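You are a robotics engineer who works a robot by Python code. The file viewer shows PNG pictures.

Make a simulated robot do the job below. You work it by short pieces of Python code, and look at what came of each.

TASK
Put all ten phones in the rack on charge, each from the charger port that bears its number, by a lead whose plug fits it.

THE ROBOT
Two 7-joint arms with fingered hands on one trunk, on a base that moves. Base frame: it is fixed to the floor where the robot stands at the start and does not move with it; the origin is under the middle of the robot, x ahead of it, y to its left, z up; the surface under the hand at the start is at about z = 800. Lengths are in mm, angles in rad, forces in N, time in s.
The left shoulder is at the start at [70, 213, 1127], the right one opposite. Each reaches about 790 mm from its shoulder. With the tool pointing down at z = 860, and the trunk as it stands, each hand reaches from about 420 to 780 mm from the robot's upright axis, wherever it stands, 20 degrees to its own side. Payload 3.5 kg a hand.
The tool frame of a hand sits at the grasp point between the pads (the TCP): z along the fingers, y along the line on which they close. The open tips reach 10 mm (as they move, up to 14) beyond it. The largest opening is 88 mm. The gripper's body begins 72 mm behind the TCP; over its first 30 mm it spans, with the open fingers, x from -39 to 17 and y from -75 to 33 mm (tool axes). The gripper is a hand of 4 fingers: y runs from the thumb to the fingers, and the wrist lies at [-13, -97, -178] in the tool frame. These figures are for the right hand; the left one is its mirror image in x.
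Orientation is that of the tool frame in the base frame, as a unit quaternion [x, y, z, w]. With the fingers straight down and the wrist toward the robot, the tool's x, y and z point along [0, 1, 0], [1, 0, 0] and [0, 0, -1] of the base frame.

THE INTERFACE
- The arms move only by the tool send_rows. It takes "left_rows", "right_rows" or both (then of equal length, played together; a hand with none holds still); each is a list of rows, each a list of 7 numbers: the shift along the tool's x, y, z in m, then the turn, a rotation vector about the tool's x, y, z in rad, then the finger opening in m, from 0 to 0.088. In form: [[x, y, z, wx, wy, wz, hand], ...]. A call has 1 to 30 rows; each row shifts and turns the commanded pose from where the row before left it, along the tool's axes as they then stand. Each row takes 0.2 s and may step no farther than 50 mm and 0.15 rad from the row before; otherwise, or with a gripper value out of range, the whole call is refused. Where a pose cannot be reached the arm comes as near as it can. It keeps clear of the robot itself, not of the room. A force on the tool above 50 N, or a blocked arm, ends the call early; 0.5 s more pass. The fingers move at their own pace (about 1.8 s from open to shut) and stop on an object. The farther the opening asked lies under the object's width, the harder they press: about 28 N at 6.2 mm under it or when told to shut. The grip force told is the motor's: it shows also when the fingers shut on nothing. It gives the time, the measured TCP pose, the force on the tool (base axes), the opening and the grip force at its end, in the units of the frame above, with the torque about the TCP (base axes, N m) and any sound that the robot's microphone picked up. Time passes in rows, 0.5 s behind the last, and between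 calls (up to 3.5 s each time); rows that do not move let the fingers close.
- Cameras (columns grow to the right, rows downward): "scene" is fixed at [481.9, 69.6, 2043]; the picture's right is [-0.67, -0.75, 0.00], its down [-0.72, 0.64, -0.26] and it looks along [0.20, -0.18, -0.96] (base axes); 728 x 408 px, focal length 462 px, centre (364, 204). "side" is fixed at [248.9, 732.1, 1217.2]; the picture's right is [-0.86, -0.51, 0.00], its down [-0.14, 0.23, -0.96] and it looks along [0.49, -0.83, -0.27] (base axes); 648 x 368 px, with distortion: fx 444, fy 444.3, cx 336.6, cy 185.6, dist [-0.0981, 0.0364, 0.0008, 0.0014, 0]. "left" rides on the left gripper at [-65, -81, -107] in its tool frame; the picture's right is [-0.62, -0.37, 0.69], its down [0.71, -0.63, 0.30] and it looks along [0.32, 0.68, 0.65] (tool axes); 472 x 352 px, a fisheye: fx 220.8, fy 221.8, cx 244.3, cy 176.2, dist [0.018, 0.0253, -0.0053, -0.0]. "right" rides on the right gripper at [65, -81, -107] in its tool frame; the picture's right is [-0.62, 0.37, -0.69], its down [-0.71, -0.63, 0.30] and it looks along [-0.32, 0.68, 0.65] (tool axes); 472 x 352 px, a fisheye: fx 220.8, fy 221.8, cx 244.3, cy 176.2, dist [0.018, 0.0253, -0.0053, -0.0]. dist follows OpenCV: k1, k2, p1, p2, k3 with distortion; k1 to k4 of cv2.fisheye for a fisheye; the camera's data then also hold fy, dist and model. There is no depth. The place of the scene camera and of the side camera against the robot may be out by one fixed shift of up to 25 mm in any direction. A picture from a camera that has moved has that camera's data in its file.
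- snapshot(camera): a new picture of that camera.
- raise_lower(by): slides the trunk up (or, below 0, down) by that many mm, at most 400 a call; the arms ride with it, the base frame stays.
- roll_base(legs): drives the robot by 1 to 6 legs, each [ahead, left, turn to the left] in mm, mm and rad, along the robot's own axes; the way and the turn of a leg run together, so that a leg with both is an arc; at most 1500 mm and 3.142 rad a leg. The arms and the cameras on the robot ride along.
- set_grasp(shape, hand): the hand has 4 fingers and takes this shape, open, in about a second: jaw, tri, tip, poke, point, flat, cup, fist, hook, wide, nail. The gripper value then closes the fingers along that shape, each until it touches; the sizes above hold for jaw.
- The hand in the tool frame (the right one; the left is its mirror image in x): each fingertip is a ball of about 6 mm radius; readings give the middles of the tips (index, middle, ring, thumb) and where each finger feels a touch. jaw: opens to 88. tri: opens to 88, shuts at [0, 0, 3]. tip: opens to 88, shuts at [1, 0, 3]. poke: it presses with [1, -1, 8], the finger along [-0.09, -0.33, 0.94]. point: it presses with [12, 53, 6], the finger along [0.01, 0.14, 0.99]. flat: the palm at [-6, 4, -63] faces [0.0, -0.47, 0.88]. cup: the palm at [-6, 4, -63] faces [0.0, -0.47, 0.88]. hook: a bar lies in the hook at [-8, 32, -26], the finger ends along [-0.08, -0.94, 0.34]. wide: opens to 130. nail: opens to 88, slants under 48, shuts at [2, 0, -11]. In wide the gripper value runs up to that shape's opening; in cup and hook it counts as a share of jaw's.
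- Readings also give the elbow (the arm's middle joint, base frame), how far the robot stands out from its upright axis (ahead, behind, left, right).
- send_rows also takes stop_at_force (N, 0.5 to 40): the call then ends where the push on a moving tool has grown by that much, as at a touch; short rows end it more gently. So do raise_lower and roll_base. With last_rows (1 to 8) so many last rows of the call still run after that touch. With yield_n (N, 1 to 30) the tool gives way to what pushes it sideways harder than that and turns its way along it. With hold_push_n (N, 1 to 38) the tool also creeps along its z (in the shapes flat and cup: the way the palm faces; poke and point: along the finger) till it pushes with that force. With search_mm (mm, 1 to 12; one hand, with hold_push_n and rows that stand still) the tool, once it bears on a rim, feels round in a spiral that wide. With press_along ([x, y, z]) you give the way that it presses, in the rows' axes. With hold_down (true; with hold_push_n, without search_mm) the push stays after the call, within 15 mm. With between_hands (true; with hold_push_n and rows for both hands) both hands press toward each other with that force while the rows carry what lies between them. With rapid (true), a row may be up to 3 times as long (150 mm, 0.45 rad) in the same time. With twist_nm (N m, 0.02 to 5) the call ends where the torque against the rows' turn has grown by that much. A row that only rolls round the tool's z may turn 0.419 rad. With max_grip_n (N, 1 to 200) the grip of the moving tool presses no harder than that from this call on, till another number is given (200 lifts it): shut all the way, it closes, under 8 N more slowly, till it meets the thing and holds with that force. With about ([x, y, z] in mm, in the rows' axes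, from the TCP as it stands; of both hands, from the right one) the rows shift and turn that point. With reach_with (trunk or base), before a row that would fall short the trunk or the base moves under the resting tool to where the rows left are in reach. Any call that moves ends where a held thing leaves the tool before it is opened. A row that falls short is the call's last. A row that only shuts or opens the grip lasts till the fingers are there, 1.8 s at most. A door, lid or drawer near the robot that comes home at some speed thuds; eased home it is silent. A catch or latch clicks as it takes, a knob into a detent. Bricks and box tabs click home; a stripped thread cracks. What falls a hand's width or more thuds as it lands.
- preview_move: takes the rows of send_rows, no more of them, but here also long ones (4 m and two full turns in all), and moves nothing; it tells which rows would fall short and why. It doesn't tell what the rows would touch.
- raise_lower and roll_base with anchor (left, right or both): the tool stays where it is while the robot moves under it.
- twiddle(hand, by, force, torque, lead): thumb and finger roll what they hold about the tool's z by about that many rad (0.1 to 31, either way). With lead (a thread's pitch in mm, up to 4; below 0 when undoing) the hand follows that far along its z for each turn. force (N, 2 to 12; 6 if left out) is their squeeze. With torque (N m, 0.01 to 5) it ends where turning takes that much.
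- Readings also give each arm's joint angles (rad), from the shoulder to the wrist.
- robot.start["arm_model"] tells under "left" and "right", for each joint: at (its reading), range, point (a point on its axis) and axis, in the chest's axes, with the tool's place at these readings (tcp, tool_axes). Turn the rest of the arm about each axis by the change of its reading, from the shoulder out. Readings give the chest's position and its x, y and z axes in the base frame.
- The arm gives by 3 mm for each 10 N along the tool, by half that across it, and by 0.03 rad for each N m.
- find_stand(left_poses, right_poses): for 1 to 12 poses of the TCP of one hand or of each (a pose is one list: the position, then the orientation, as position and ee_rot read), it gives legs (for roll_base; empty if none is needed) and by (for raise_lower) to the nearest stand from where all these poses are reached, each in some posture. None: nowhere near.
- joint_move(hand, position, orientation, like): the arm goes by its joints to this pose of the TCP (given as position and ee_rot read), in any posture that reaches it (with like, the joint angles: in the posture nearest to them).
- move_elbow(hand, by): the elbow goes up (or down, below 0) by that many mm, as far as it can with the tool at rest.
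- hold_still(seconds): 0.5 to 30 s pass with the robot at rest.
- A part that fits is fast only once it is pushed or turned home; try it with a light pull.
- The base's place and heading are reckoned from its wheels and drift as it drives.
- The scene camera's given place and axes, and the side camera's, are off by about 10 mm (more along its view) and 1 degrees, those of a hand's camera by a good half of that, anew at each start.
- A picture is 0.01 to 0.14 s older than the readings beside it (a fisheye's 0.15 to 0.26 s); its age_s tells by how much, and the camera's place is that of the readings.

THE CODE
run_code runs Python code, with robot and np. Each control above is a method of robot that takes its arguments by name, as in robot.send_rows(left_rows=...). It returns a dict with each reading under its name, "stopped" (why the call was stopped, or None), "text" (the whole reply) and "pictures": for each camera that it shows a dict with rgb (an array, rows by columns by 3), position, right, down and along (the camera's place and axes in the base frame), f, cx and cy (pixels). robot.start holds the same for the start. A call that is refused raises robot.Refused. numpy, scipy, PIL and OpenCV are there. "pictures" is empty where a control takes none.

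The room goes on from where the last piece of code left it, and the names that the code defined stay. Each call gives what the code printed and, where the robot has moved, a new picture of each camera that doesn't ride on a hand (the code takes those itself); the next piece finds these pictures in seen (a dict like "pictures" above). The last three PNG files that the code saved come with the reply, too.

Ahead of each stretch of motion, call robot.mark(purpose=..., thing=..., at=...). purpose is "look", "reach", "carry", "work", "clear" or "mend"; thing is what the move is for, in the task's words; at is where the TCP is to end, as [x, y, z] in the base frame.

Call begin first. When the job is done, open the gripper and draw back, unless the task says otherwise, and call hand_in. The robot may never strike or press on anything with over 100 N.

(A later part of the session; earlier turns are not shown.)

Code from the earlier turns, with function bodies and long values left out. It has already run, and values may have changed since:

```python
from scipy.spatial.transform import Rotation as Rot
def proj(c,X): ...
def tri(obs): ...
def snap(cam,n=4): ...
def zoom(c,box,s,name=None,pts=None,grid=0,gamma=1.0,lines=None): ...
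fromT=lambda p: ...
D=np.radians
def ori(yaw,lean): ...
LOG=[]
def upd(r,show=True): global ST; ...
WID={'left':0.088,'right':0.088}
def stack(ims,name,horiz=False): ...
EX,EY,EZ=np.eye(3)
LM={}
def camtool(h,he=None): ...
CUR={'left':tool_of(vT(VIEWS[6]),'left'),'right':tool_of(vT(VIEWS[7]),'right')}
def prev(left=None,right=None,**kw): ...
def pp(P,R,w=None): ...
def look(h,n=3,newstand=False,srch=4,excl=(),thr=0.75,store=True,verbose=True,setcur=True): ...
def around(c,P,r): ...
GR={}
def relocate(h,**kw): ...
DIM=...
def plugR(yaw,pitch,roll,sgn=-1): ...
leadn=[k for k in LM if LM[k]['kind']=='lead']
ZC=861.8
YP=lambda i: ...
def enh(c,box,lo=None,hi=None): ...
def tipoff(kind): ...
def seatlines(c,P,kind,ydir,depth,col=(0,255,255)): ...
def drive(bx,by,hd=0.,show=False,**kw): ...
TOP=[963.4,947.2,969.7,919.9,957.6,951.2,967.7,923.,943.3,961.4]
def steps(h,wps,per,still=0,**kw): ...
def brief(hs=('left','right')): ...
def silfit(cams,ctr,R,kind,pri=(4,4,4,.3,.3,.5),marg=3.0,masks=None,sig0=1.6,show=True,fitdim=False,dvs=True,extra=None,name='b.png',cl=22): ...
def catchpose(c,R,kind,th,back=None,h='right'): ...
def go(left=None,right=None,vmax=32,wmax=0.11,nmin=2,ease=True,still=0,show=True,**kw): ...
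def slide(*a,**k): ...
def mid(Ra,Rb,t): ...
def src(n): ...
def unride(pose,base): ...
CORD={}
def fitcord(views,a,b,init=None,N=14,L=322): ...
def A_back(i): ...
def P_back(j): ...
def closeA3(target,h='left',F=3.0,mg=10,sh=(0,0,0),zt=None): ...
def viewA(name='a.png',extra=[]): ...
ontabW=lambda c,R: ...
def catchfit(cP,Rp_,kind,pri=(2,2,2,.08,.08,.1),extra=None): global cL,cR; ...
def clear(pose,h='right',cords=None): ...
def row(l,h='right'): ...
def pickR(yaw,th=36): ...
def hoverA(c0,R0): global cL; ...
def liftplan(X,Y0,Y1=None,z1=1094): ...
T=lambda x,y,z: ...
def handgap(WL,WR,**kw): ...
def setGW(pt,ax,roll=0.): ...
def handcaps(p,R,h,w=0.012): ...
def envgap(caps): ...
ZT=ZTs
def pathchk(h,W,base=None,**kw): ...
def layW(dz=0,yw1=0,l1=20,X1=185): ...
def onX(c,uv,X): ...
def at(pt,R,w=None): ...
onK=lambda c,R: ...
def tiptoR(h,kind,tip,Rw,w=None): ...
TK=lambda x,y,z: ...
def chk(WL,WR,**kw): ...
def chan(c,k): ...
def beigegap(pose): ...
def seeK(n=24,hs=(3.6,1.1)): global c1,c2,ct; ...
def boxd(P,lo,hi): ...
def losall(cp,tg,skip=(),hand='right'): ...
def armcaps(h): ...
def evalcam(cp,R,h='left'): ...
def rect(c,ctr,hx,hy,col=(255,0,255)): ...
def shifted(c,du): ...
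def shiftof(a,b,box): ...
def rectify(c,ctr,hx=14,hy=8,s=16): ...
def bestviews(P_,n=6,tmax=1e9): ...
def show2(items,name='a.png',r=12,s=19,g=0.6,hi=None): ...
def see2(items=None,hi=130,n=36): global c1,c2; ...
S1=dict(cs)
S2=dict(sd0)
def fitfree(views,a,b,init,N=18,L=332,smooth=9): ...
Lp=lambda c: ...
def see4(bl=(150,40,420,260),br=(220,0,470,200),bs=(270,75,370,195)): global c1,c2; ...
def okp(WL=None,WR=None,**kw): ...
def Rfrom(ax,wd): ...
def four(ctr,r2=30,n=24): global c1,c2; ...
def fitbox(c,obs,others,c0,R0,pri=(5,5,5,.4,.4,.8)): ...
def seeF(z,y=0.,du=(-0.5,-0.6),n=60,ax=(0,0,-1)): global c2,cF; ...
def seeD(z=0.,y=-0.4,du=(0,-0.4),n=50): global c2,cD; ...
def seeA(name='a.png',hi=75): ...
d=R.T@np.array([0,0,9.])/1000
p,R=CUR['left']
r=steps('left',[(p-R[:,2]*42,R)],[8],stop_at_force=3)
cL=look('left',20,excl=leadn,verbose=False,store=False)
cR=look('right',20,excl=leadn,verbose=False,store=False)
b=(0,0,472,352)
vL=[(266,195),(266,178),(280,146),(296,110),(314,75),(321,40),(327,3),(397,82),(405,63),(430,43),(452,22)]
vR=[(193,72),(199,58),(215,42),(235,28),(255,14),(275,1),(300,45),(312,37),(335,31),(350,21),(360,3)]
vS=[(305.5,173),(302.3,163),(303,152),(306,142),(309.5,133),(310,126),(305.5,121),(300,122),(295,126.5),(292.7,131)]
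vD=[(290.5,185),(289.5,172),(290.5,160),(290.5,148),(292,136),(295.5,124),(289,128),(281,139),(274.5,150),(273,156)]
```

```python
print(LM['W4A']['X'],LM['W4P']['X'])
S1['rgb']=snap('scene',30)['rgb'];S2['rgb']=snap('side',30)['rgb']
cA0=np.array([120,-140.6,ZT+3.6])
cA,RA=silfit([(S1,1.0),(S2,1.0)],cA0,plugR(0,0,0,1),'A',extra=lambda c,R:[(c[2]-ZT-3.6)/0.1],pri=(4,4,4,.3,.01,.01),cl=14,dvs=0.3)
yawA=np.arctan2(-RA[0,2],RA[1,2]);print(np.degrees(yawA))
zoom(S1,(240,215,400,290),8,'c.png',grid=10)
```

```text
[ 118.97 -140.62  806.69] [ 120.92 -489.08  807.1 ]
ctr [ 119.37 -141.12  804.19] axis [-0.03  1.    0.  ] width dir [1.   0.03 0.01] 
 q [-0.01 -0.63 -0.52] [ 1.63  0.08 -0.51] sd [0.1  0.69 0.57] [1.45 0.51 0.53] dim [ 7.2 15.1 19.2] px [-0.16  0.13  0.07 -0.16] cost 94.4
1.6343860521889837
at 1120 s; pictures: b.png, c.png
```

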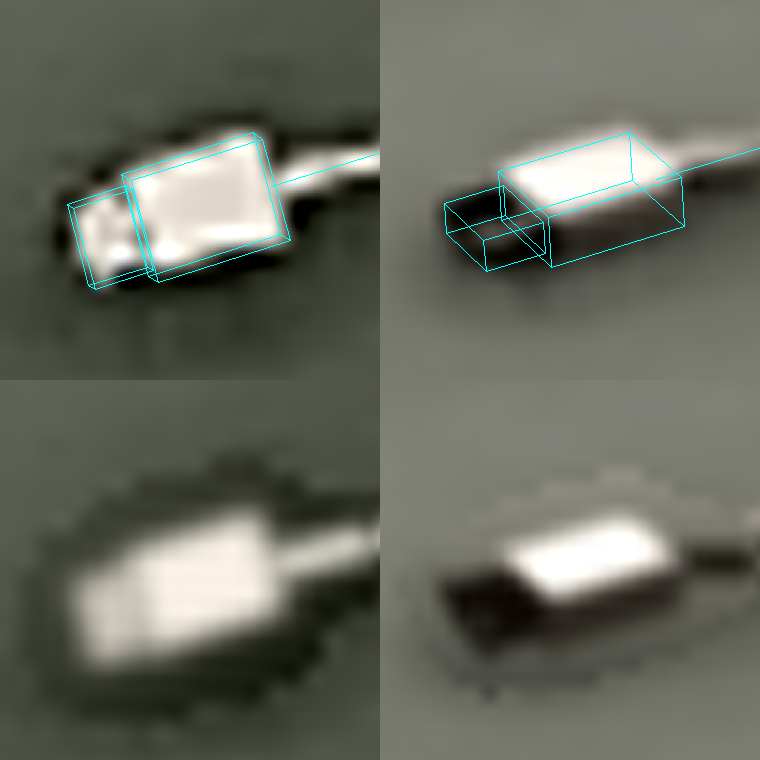

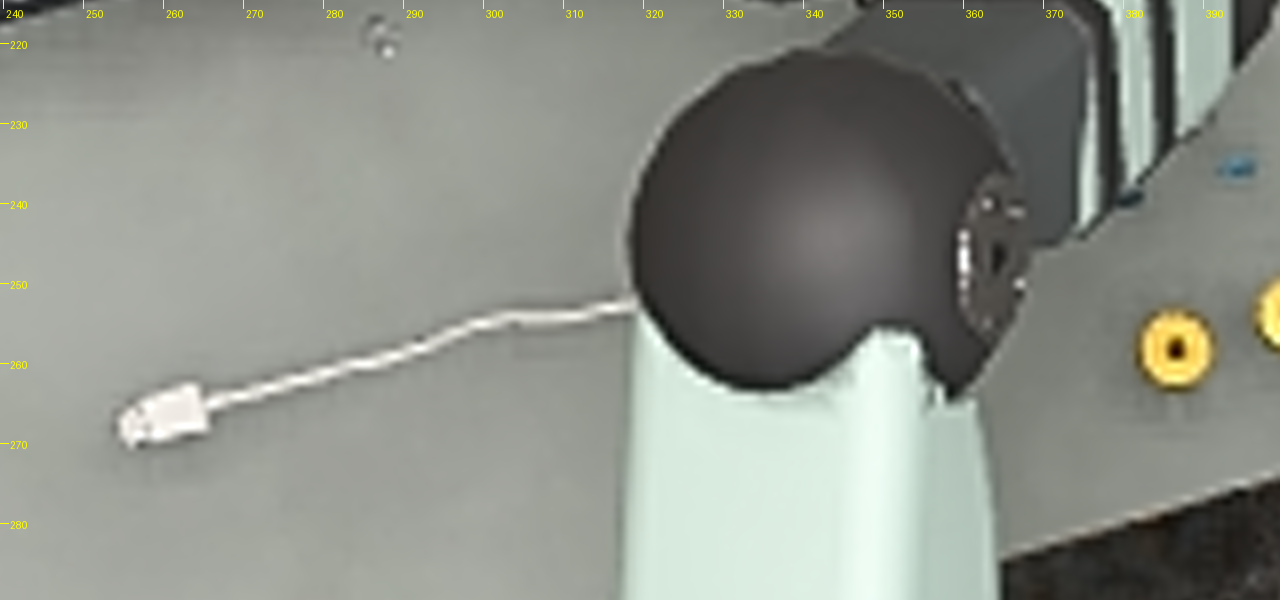

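```python
bt=(-290,-374,0.)
RP_=pickR(yawA);tgt=cA-5.2*RA[:,2]+[0.4,0,0]
HOV=pp([tgt[0],tgt[1],ZT+24],RP_,0.018);PREH=pp([tgt[0],tgt[1]-8,ZT+62],RP_,0.018)
Y0=cA[1]
WAIT=pp([185,Y0-310,888],ori(0,D(20)),0.021)
p,R=CUR['left'];U=unride(PREH,bt);print(U[0])
WL=[(p-R[:,2]*30,R,0.018),pp([205,-300,905],mid(R,U[1],0.35),0.018),pp([140,-270,885],mid(R,U[1],0.75),0.018),U]
UR=unride(WAIT,bt);R0=CUR['right'][1]
WR=[pp([285,-495,910],mid(R0,UR[1],0.05),0.021),pp([245,-525,905],mid(R0,UR[1],0.35),0.021),pp([200,-550,895],mid(R0,UR[1],0.75),0.021),UR]
chk(WL,WR);prev(WL,WR)
print([envgap(handcaps(w[0],w[1],'left',0.018))['low'] for w in WL+[HOV]])
```

```text
[ 107.91 -266.32  865.69]
0 L [ 296. -323.  883.] R [ 292. -483.  909.] d 161 gap 49 {10: (14, 0, [308, -350, 884]), 9: (8, 3, [306, -320, 887])} {}
1 L [ 285. -324.  894.] R [ 289. -489.  910.] d 165 gap 53 {} {}
2 L [ 269. -324.  903.] R [ 283. -497.  910.] d 173 gap 61 {} {}
3 L [ 255. -323.  904.] R [ 276. -504.  910.] d 182 gap 61 {} {}
4 L [ 243. -320.  904.] R [ 270. -509.  909.] d 191 gap 62 {} {}
5 L [ 233. -315.  905.] R [ 264. -513.  908.] d 200 gap 63 {} {}
6 L [ 224. -310.  905.] R [ 258. -517.  907.] d 209 gap 65 {} {}
7 L [ 216. -305.  905.] R [ 252. -521.  906.] d 218 gap 67 {} {}
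8 L [ 207. -301.  905.] R [ 246. -524.  905.] d 226 gap 69 {} {}
9 L [ 197. -297.  905.] R [ 240. -528.  904.] d 235 gap 72 {} {}
10 L [ 188. -292.  903.] R [ 234. -532.  903.] d 244 gap 76 {} {}
11 L [ 179. -287.  901.] R [ 228. -535.  902.] d 253 gap 81 {} {}
12 L [ 170. -283.  898.] R [ 222. -539.  900.] d 261 gap 86 {} {}
13 L [ 161. -278.  894.] R [ 216. -542.  899.] d 269 gap 93 {} {}
14 L [ 153. -274.  891.] R [ 210. -545.  897.] d 277 gap 100 {} {}
15 L [ 145. -271.  887.] R [ 204. -548.  896.] d 283 gap 107 {} {}
16 L [ 137. -269.  883.] R [ 197. -551.  894.] d 288 gap 114 {} {}
17 L [ 129. -268.  879.] R [ 191. -554.  893.] d 293 gap 121 {} {}
18 L [ 122. -266.  875.] R [ 185. -556.  891.] d 297 gap 129 {} {}
19 L [ 115. -265.  869.] R [ 179. -558.  890.] d 301 gap 137 {} {}
20 L [ 110. -264.  865.] R [ 175. -560.  889.] d 303 gap 141 {} {}
21 L [ 107. -264.  863.] R [ 172. -561.  888.] d 304 gap 140 {} {}
21 ['every row is in reach']
[99, 103, 83, 64, 26]
at 1120 s; pictures: scene, side
```

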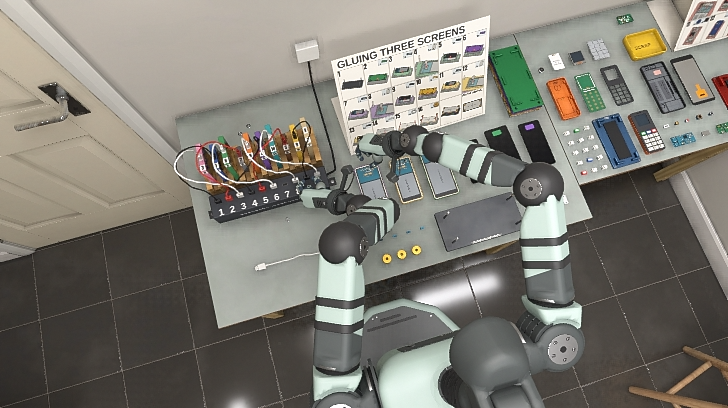

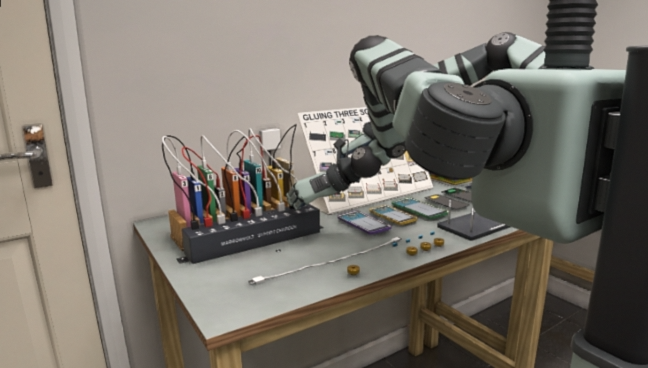

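```python
robot.mark(purpose='reach',thing='large plug of the last white lead, for phone 7',at=fromT(pp([tgt[0],tgt[1],ZT+6],RP_)[0]).tolist())
r=go(WL,WR)
r=drive(*bt)
c1=relocate('left');c2=look('right',6)
b=(0,0,472,352);stack([zoom(c1,b,2,grid=20),zoom(c2,b,2,grid=20)],'c.png',True)
```

```text
t 1124.6 stopped: None []
  left T [ 108.6 -268.4  865.9] F [-0.1  0.   0. ] w 17.1 g 0.0 q [ 2.22 -0.26  0.53  2.33  1.16  0.33  0.58] 
  right T [ 172.8 -566.1  894.2] F [-0.  -0.1  0.1] w 18.7 g 0.0 q [ 2.15  0.56  0.76  2.2   0.55  0.48 -0.04] 
drive: stopped None baseT [-288.22 -369.04    0.  ] []
left n 10 inl 7 med 0.28 dv [0.92 0.95 0.69] [ 1.45 -0.35 -6.69] sd [0.56 0.97 0.44]
baseT [-287.94 -365.91   -0.  ]
  pinch at [ 120.54 -152.61  863.44] was [ 120.63 -153.24  863.76] dR [-0.33 -0.01 -7.21]
right n 19 inl 17 med 0.11 dv [ 0.61  1.9  -0.96] [-0.3   0.33  0.36] sd [0.39 0.37 0.41]
  pinch at [ 184.96 -450.91  888.63] was [ 184.08 -452.39  889.73] dR [-0.14  0.26  1.96]
at 1126 s; pictures: scene, side, c.png
```

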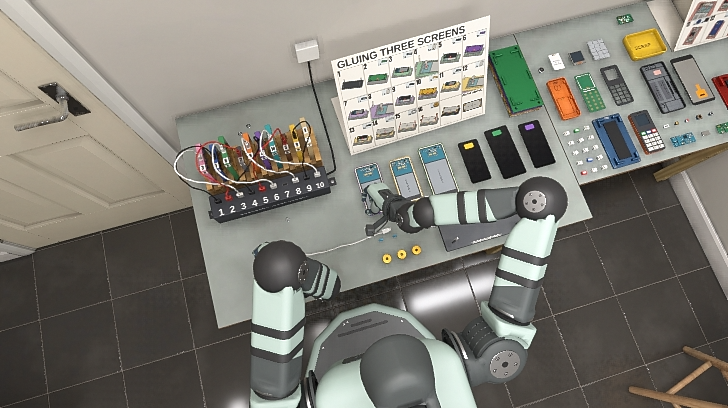

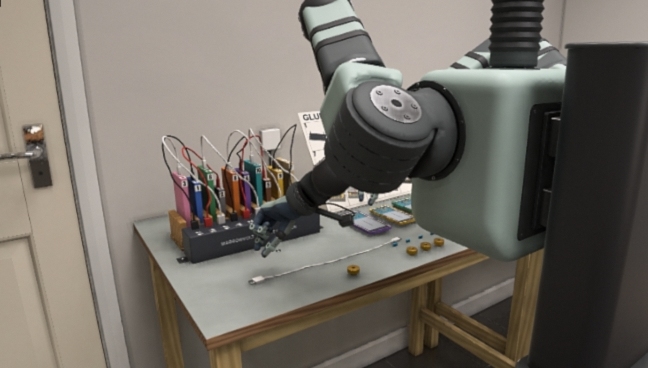

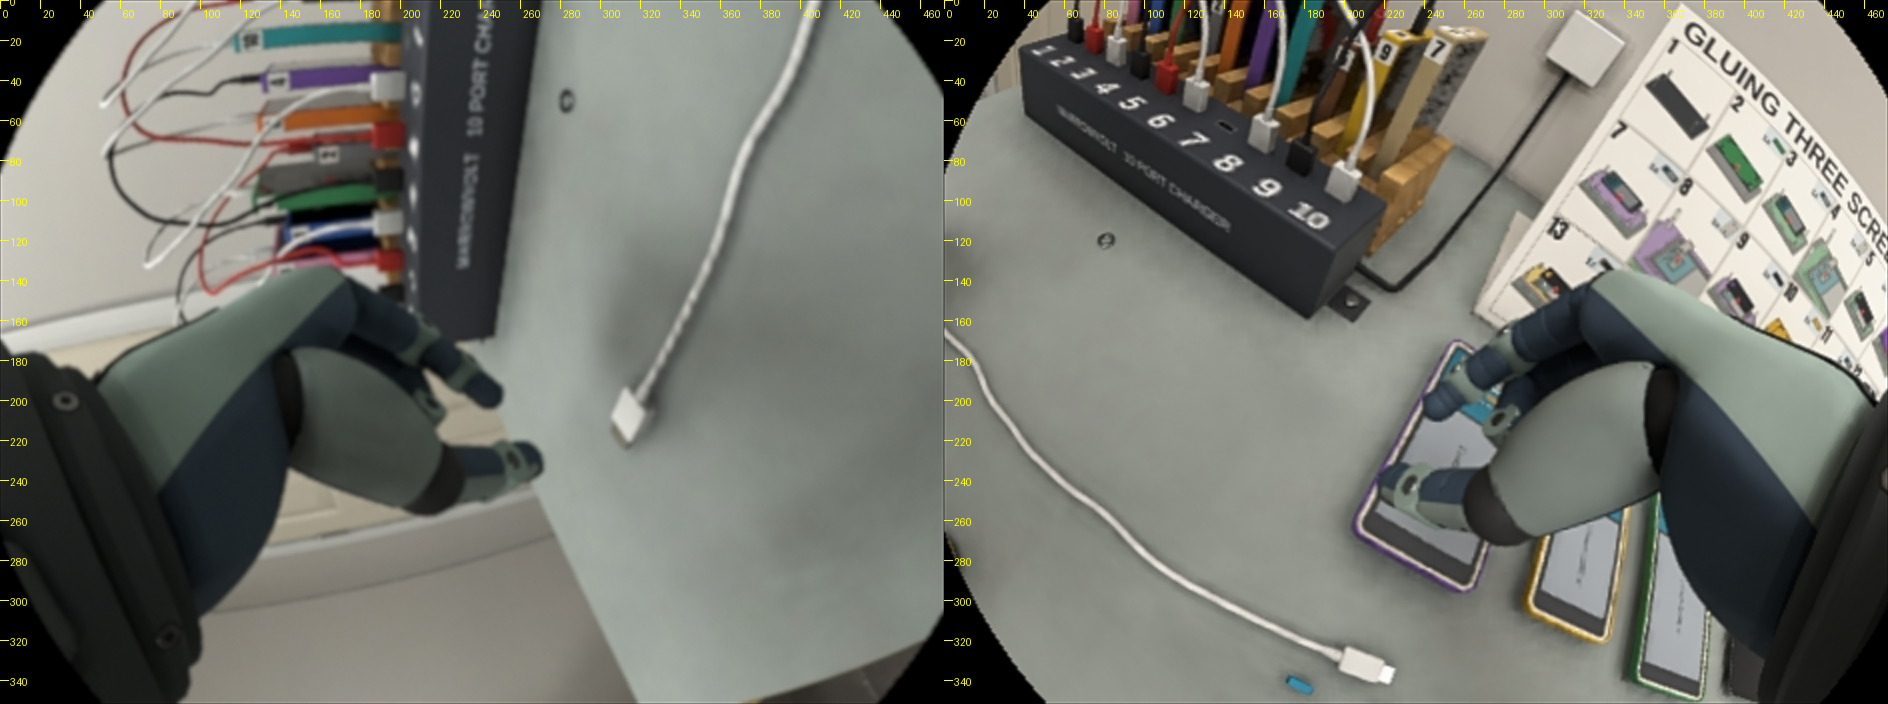

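```python
c2=look('right',30,store=False,verbose=False)
b=around(c2,np.array([308,YP(9),ZC+10]),38)
stack([zoom(enh(c2,b),b,9,gamma=0.6),zoom(enh(c2,b),b,9,gamma=0.6,lines=sum([seatlines(c2,[308,YP(i),ZC],'A',EY,8.5) for i in(8,9,10)],[]))],'c.png',True)
r=go([HOV],None,vmax=20,still=2)
cA,RA=hoverA(cA,RA)
```

```text
t 1127.6 stopped: None []
  left T [ 121.6 -151.   827.6] F [ 0.1 -0.3  0.3] w 17.1 g 0.1 q [ 2.05 -0.25  0.48  2.25  1.23  0.41  0.62] 
left n 7 inl 5 med 0.44 dv [-0.96  3.44 -0.38] [ 0.51 -1.35  2.9 ] sd [0.66 0.46 0.42]
  pinch at [ 119.29 -143.64  824.58] was [ 119.92 -146.32  824.6 ] dR [-1.75  1.57  3.79]
ctr [ 119.85 -140.87  804.2 ] axis [-0.03  1.    0.01] width dir [1.   0.03 0.03] 
 q [0.01 0.49 0.23] [ 0.05  0.27 -1.16] sd [0.1  0.16 0.21] [0.7  0.28 0.39] dim [ 7.19 15.1  19.2 ] px [ 0. -0.] cost 195.9
yaw 1.6884653742222773 pinch [ 119.29 -143.64  824.58] [-0.2, 15.1, 3.0] [0.3, -16.1, 2.5]
at 1128 s; pictures: scene, side, c.png, b.png, a.png
```

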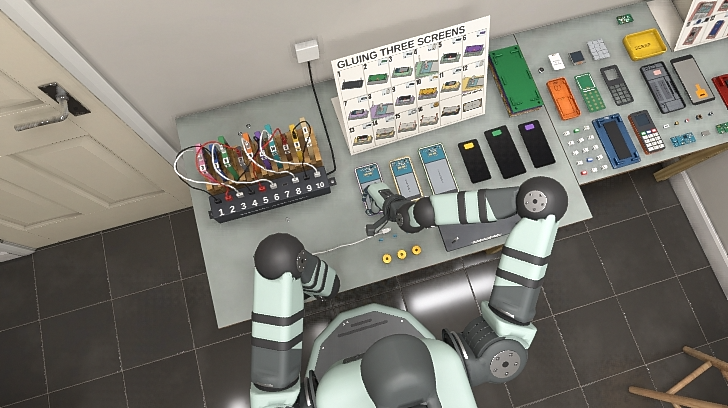

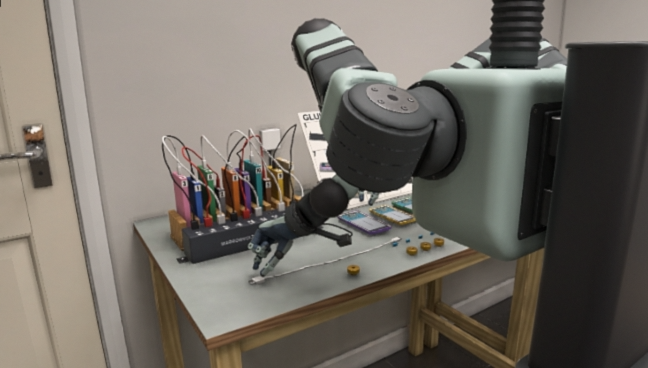

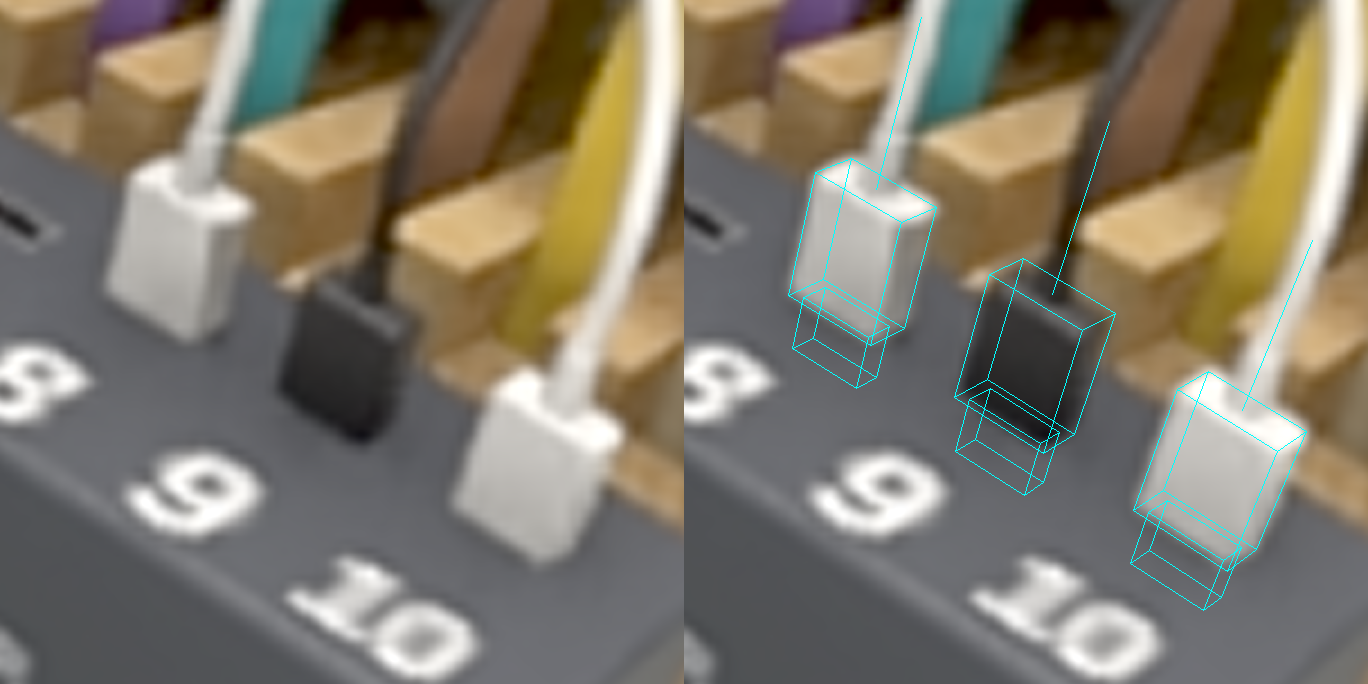

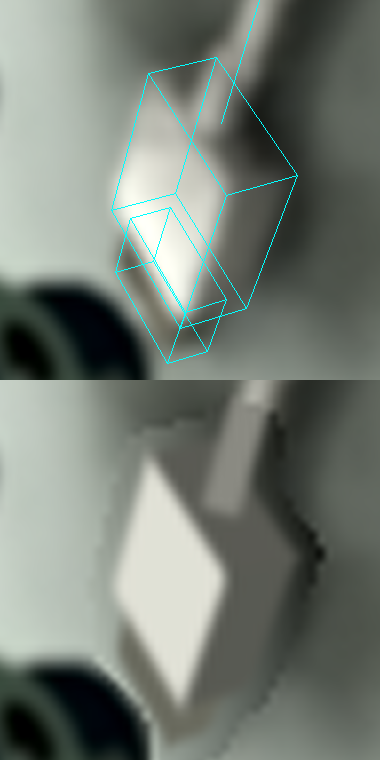

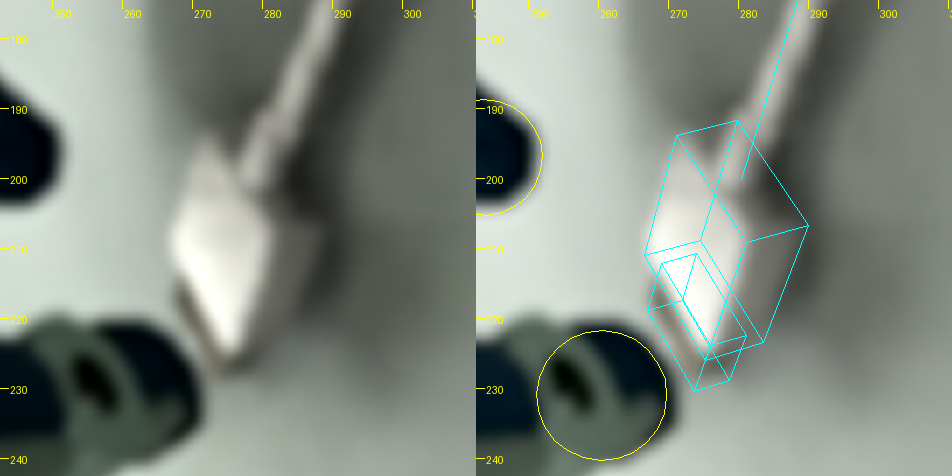

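```python
tgt=cA-5.2*RA[:,2]+[0.4,0,0]
closeA3(tgt,F=4.5)
print(row(LOG[-1],'left'))
GR['left']=(np.array([2.6,-0.6,7.8]),Rot.from_euler('y',D(54)).as_matrix())
viewA()
```

```text
t 1129.0 stopped None [] cmd [  1.12  -2.43 -17.68] read [  2.22  -2.57 -15.8 ] F [-0.57 -0.63 -0.8 ] g 0.1 None
t 1131.2 stopped: None []
  left T [ 123.4 -152.1  809.4] F [-0.2 -0.8  3.6] w 10.2 g 9.8 q [ 1.98 -0.28  0.45  2.2   1.23  0.43  0.63]  [[-1.0, 9.1, 6.0], -, -, [0.7, -8.4, 3.6]]
moved [-0.42  1.47 -2.4 ] [[0.1, 12.2, 3.2], [7.1, -2.7, -47.3], [20.9, -5.9, -52.3], [1.8, -11.1, 2.9]]
 1131.2 z  809.4 xy[780.7 121.4] F[-0.2 -0.8  3.6] g  9.8 w 10.2 I[0.1, 12.2, 3.2] T[1.8, -11.1, 2.9] tc[-1.0, 9.1, 6.0][0.7, -8.4, 3.6]
at 1131 s; pictures: scene, side, a.png
```

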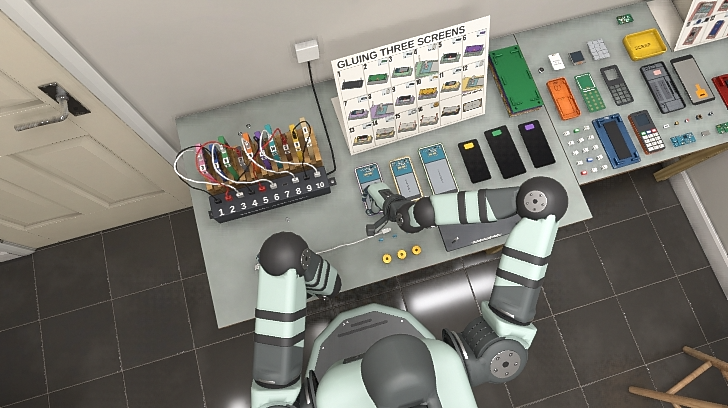

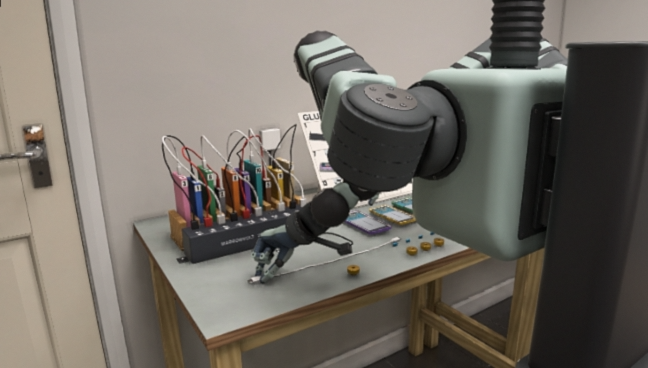

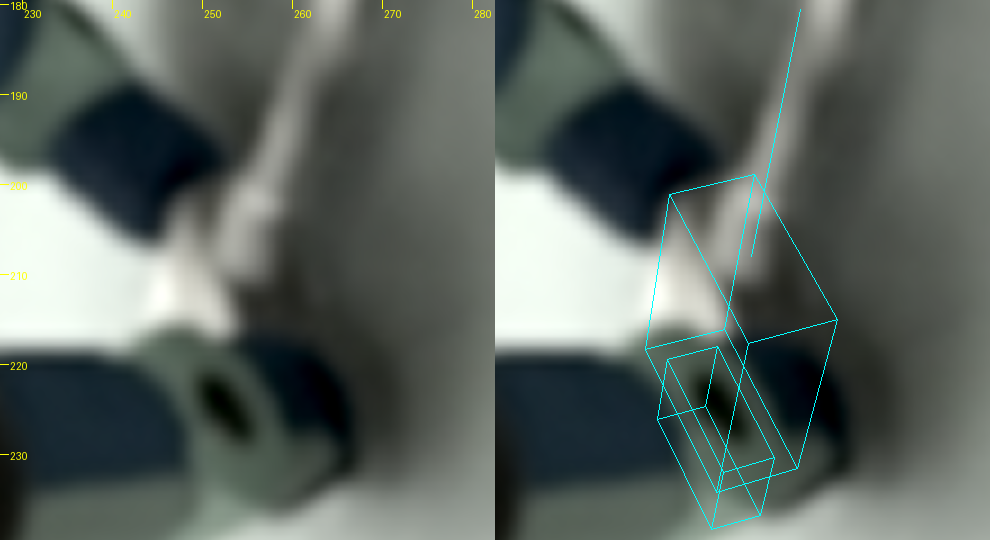

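```python
WL=liftplan(190,Y0);print(okp(WL));print(WL[-1][0])
robot.mark(purpose='carry',thing='white lead for phone 7: lift it so its small plug stands up',at=fromT(WL[-1][0]).tolist())
r=go(WL,None,vmax=26,still=3,max_grip_n=15)
```

```text
True
[ 190.7  -237.65 1097.76]
t 1134.9 stopped: None []
  left T [ 193.2 -243.9 1098.2] F [-0.2  0.1 -0.3] w 10.6 g 6.7 q [ 2.77  0.28  0.82  2.    0.96 -0.26 -0.08]  [[-0.5, 7.8, 2.9], -, -, [0.9, -8.2, 2.5]]
at 1135 s; pictures: scene, side
```

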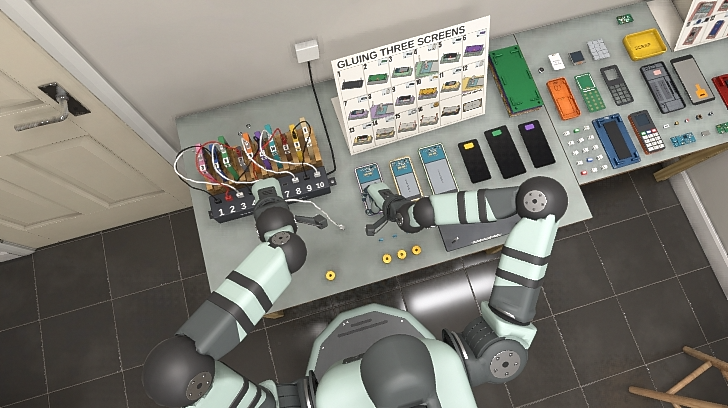

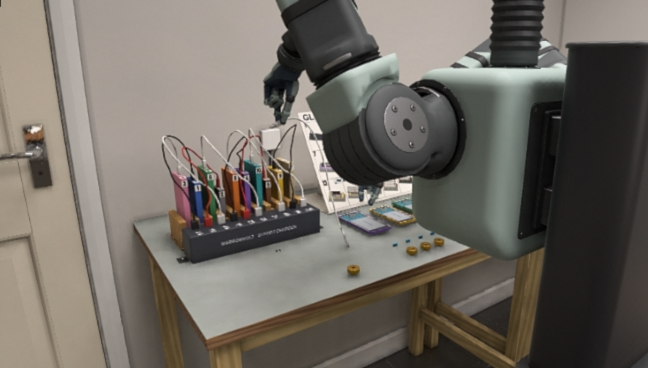

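```python
c1=look('left',14,excl=leadn,verbose=False,store=False);c2=look('right',14,excl=leadn,verbose=False,store=False)
S1['rgb']=snap('scene',14)['rgb'];S2['rgb']=snap('side',14)['rgb']
b=(0,0,472,352);stack([zoom(c1,b,2,grid=20),zoom(c2,b,2,grid=20)],'c.png',True)
print(row(LOG[-1],'left'))
```

```text
1134.9 z 1098.2 xy[800.8   7.9] F[-0.2  0.1 -0.3] g  6.7 w 10.6 I[0.1, 12.2, 3.2] T[0.0, -11.8, 1.5] tc[-0.5, 7.8, 2.9][0.9, -8.2, 2.5]
at 1135 s; pictures: c.png
```

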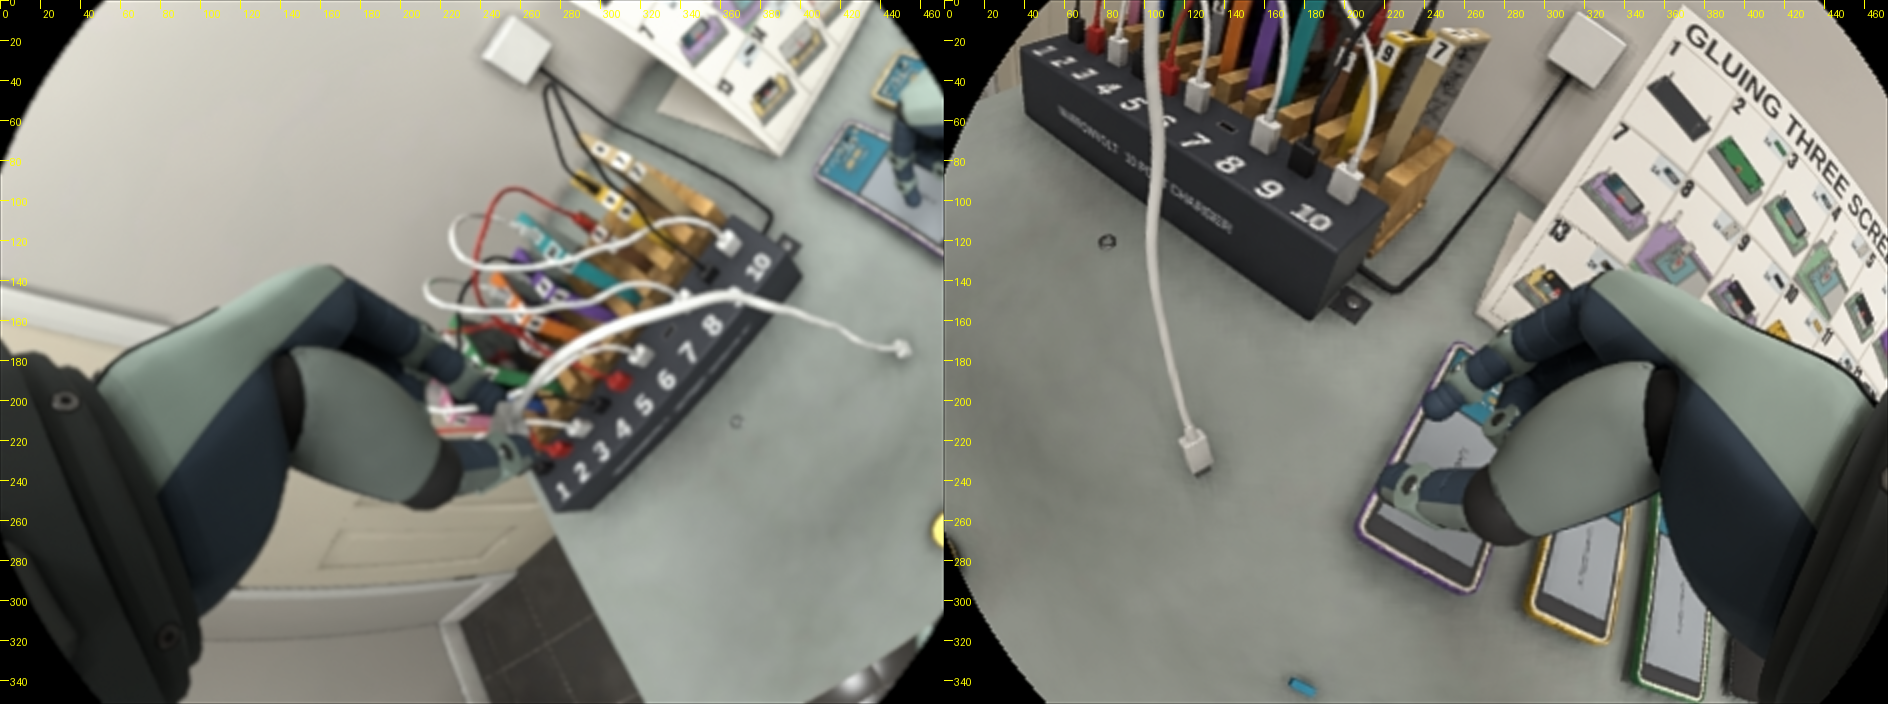

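```python
c2=look('right',30,excl=leadn,verbose=False,store=False)
X0,e=tri([(c2,(125.5,226)),(c1,(450.5,174)),(S2,(345,241))]);print(X0,e,DIM['W'],tipoff('W'))
bk,e=tri([(c2,(122.5,212)),(c1,(445,173.5))]);print(bk,e)
cP,RP=silfit([(c2,1.0),(c1,0.7),(S1,0.7),(S2,0.7)],X0,Rfrom([-0.15,-0.25,-1],EX),'W',extra=ontabW,cl=12,dvs=0.4)
```

```text
[ 161.36 -376.54  813.97] [array([-0.1, -0.5]), array([-0.8,  0.3]), array([0.8, 0. ])] ((6.5, 11.7, 19.3), (2.6, 8.3, 7)) 16.65
[ 165.5  -370.52  828.03] [array([ 0.1, -0.1]), array([0. , 0.1])]
ctr [ 160.63 -377.14  816.59] axis [-0.09 -0.27 -0.96] width dir [ 0.93 -0.37  0.01] 
 q [-1.22 -1.08 -2.27] [-3.22 -1.19 21.26] sd [0.38 0.41 0.57] [0.59 0.56 1.38] dim [ 6.5 11.7 19.3] px [-0.03 -0.06 -0.31  0.    0.03  0.01  0.46  0.04] cost 68.9
at 1135 s; pictures: b.png
```

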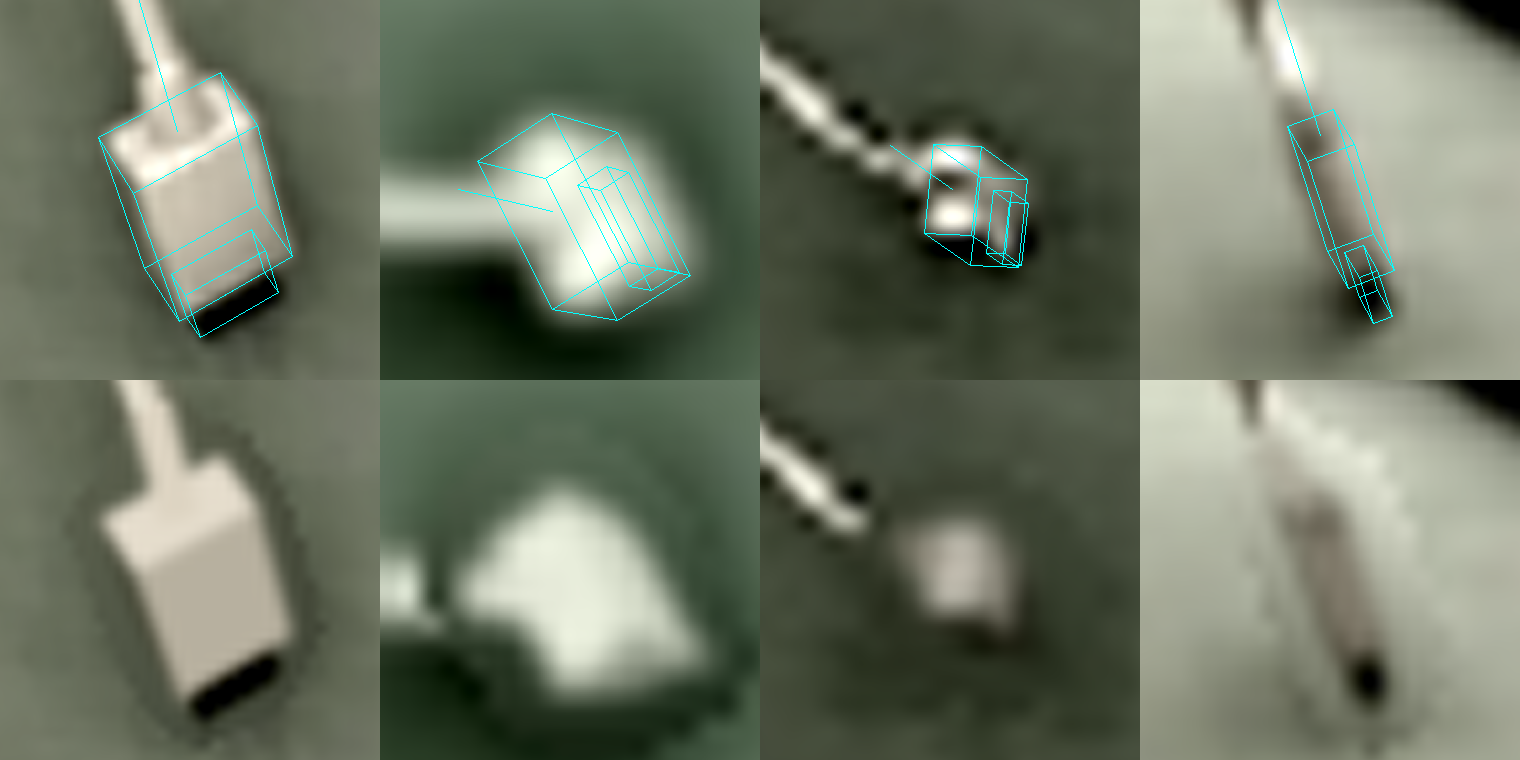

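```python
sockR=np.array([400,YP(10),TOP[9]]);Y=sockR[1]
for a in(22,30,36,42):
    setGW((1.0,-0.8,2.9),(-np.sin(D(a)),0,np.cos(D(a))))
    P_=T(*(sockR+[0,0,-9]));P2=T(*(sockR+[0,0,5]))
    print(a,clear(P_,'right'),clear(P2,'right'),envgap(handcaps(P_[0],P_[1],'right',0.012))['sign'],(P_[0]+P_[1]@camtool('right')['position']).round())
pt,Rt=catchpose(cP,RP,'W',D(55),back=4.6)
CP=(pt-Rt@np.array([0.5,-0.7,2.3]),Rt,0.021);PRE=(CP[0]-Rt[:,0]*24+[0,0,12],Rt,0.021)
print(CP[0],Rt.round(2),envgap(handcaps(CP[0],Rt,'right',0.021))['low'],envgap(handcaps(PRE[0],Rt,'right',0.021))['low'])
prev(None,[PRE,CP]);pathchk('right',[PRE,CP]);print(handgap([(*CUR['left'],None)],[PRE,CP]))
```

```text
22 {9: (11, 12, [361, -362, 1055])} {9: (7, 2, [368, -361, 1052])} 68 [ 322. -332. 1096.]
30 {} {9: (15, 2, [371, -361, 1051])} 60 [ 322. -350. 1097.]
36 {} {} 54 [ 322. -362. 1097.]
42 {} {} 48 [ 322. -375. 1095.]
[ 161.24 -377.25  823.04] [[ 0.35  0.93  0.13]
 [ 0.88 -0.37  0.29]
 [ 0.32  0.01 -0.95]] 24 28
6 ['every row is in reach']
{'n': 7, 'err': np.float64(0.0), 'mg': np.float64(0.29), 'armsign': np.float64(314.0), 'wall': 389, 'fr': 467, 'sign': 170}
[160, 167, 178, 185, 176, 167, 160]
at 1135 s; pictures: scene, side
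```

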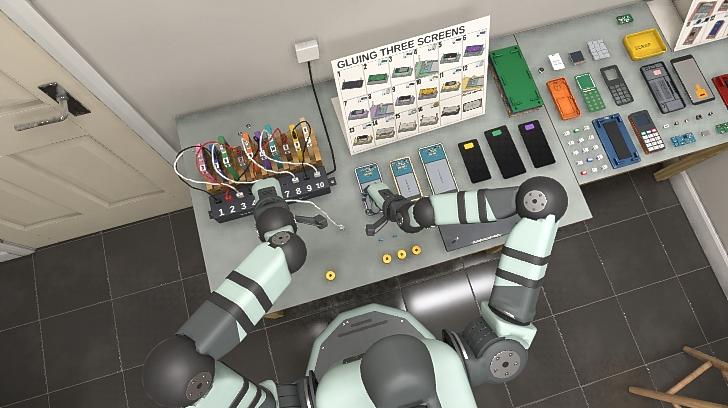

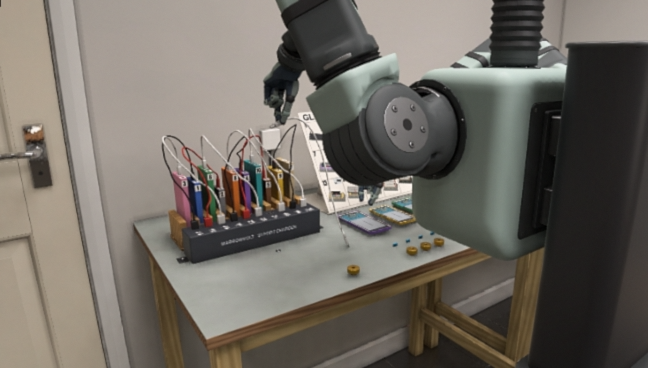

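```python
pt,Rt=catchpose(cP,RP,'W',D(59),back=4.6)
CP=(pt-Rt@np.array([0.5,-0.7,2.3]),Rt,0.021);PRE=(CP[0]-Rt[:,0]*26+[0,0,14],Rt,0.021);M_=(CP[0]-Rt[:,0]*11+[0,0,3],Rt,0.021)
robot.mark(purpose='reach',thing='small plug of the white lead for phone 7',at=fromT(CP[0]).tolist())
r=go(None,[PRE,M_,CP],vmax=18,still=3)
c_,R_=catchfit(cP,RP,'W',extra=ontabW)
```

```text
t 1137.4 stopped: None []
  right T [ 158.5 -382.1  825.2] F [ 0.  -0.  -0.1] w 18.7 g 0.1 q [ 1.97 -0.12  0.86  2.01  1.11  0.53  1.  ] 
ctr [ 160.63 -376.6   815.76] axis [-0.18 -0.38 -0.91] width dir [ 0.94 -0.34 -0.04] 
 q [ 0.71 -0.2   0.65] [ 2.31 -8.19 -2.63] sd [0.18 0.46 0.62] [1.87 0.66 1.28] dim [ 6.5 11.7 19.3] px [ 0.05 -0.   -0.05  0.02] cost 64.2
pinch point in tool [ 1.63 -0.72  2.55] axis [-0.63 -0.04  0.77] wdir [0.01 1.   0.06] first fit [ 0.77 -0.7   1.2 ] tips [0.5, 16.5, 4.6] [0.0, -17.1, 3.1]
at 1137 s; pictures: scene, side, b.png, a.png
```

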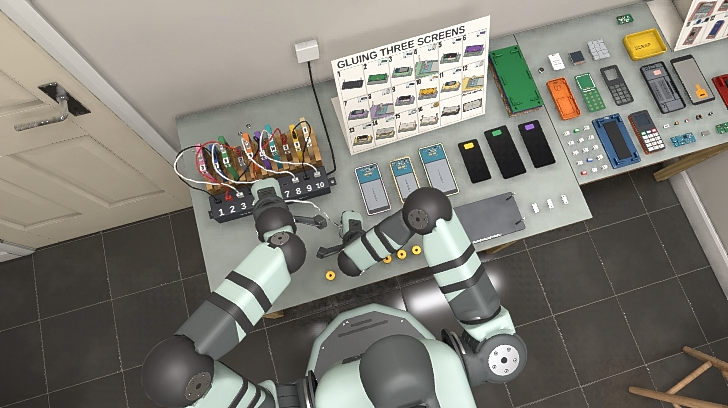

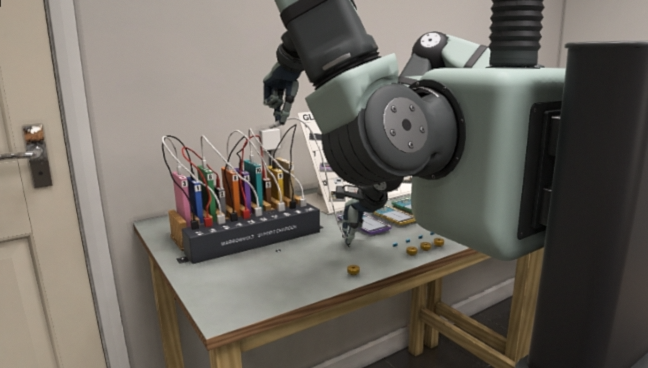

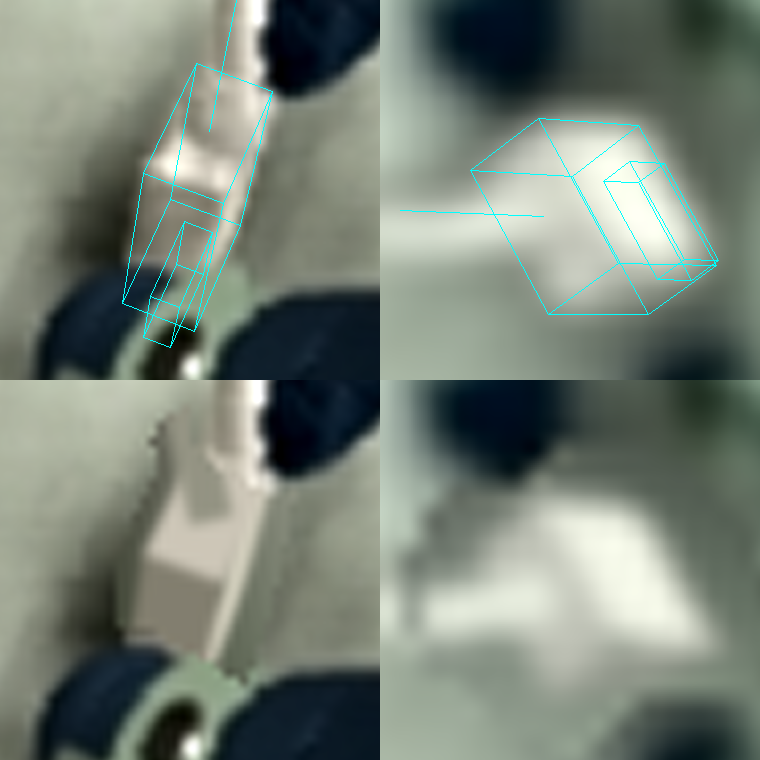

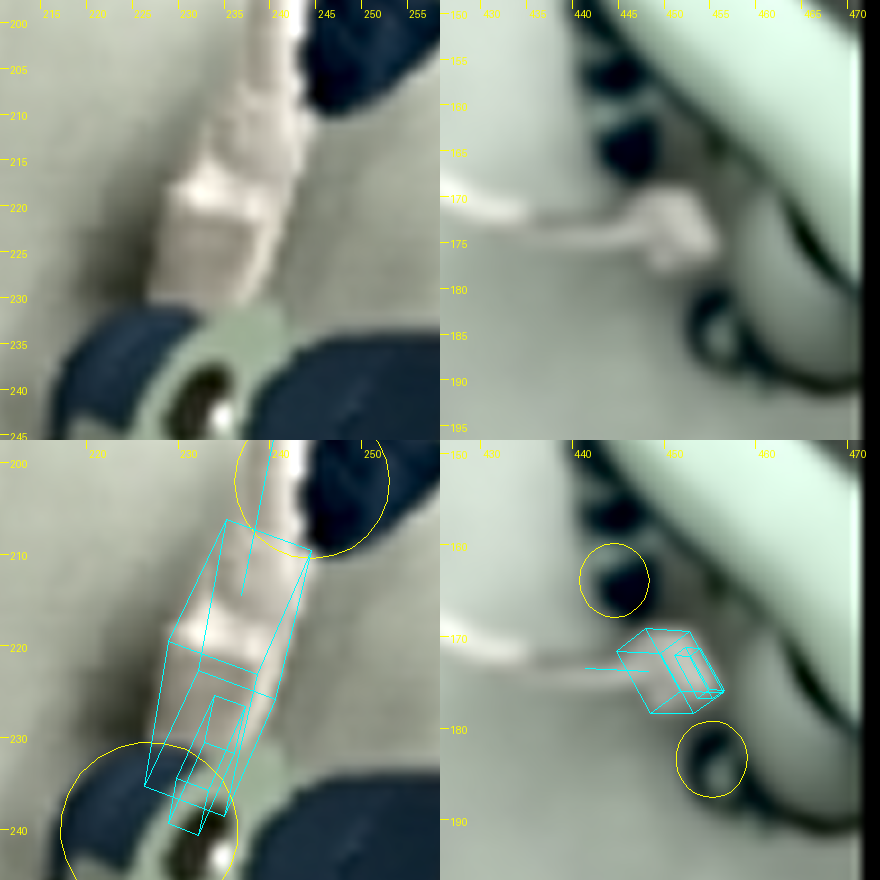

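```python
p,R=CUR['right']
ptW=c_-4.7*R_[:,2]
Rn=R@Rot.from_euler('y',-D(5)).as_matrix();print(Rn.T@R_[:,2])
CP=(ptW-Rn@np.array([0.4,-0.7,2.5]),Rn,0.021)
r=steps('right',[CP[:2]],[2],still=2)
c_,R_=catchfit(c_,R_,'W',extra=ontabW)
```

```text
[-0.56 -0.04  0.83]
t 1139.1 stopped None [] cmd [0.45 1.2  0.07] read [ 1.32  1.58 -0.2 ] F [-0.09 -0.33  0.  ] g 0.0 None
ctr [ 156.62 -378.45  815.77] axis [-0.32 -0.3  -0.9 ] width dir [ 0.89 -0.41 -0.18] 
 q [-2.77 -3.13  1.41] [9.18 1.53 0.97] sd [0.27 0.43 0.65] [1.34 0.99 2.85] dim [ 6.5 11.7 19.3] px [ 0.02 -0.07  0.02  0.06] cost 50.3
pinch point in tool [-1.99 -3.45  2.11] axis [-0.53 -0.2   0.82] wdir [-0.08  0.98  0.18] first fit [ 1.29 -1.21  2.65] tips [0.5, 16.5, 4.6] [0.0, -17.1, 3.1]
at 1139 s; pictures: scene, side, b.png, a.png
```

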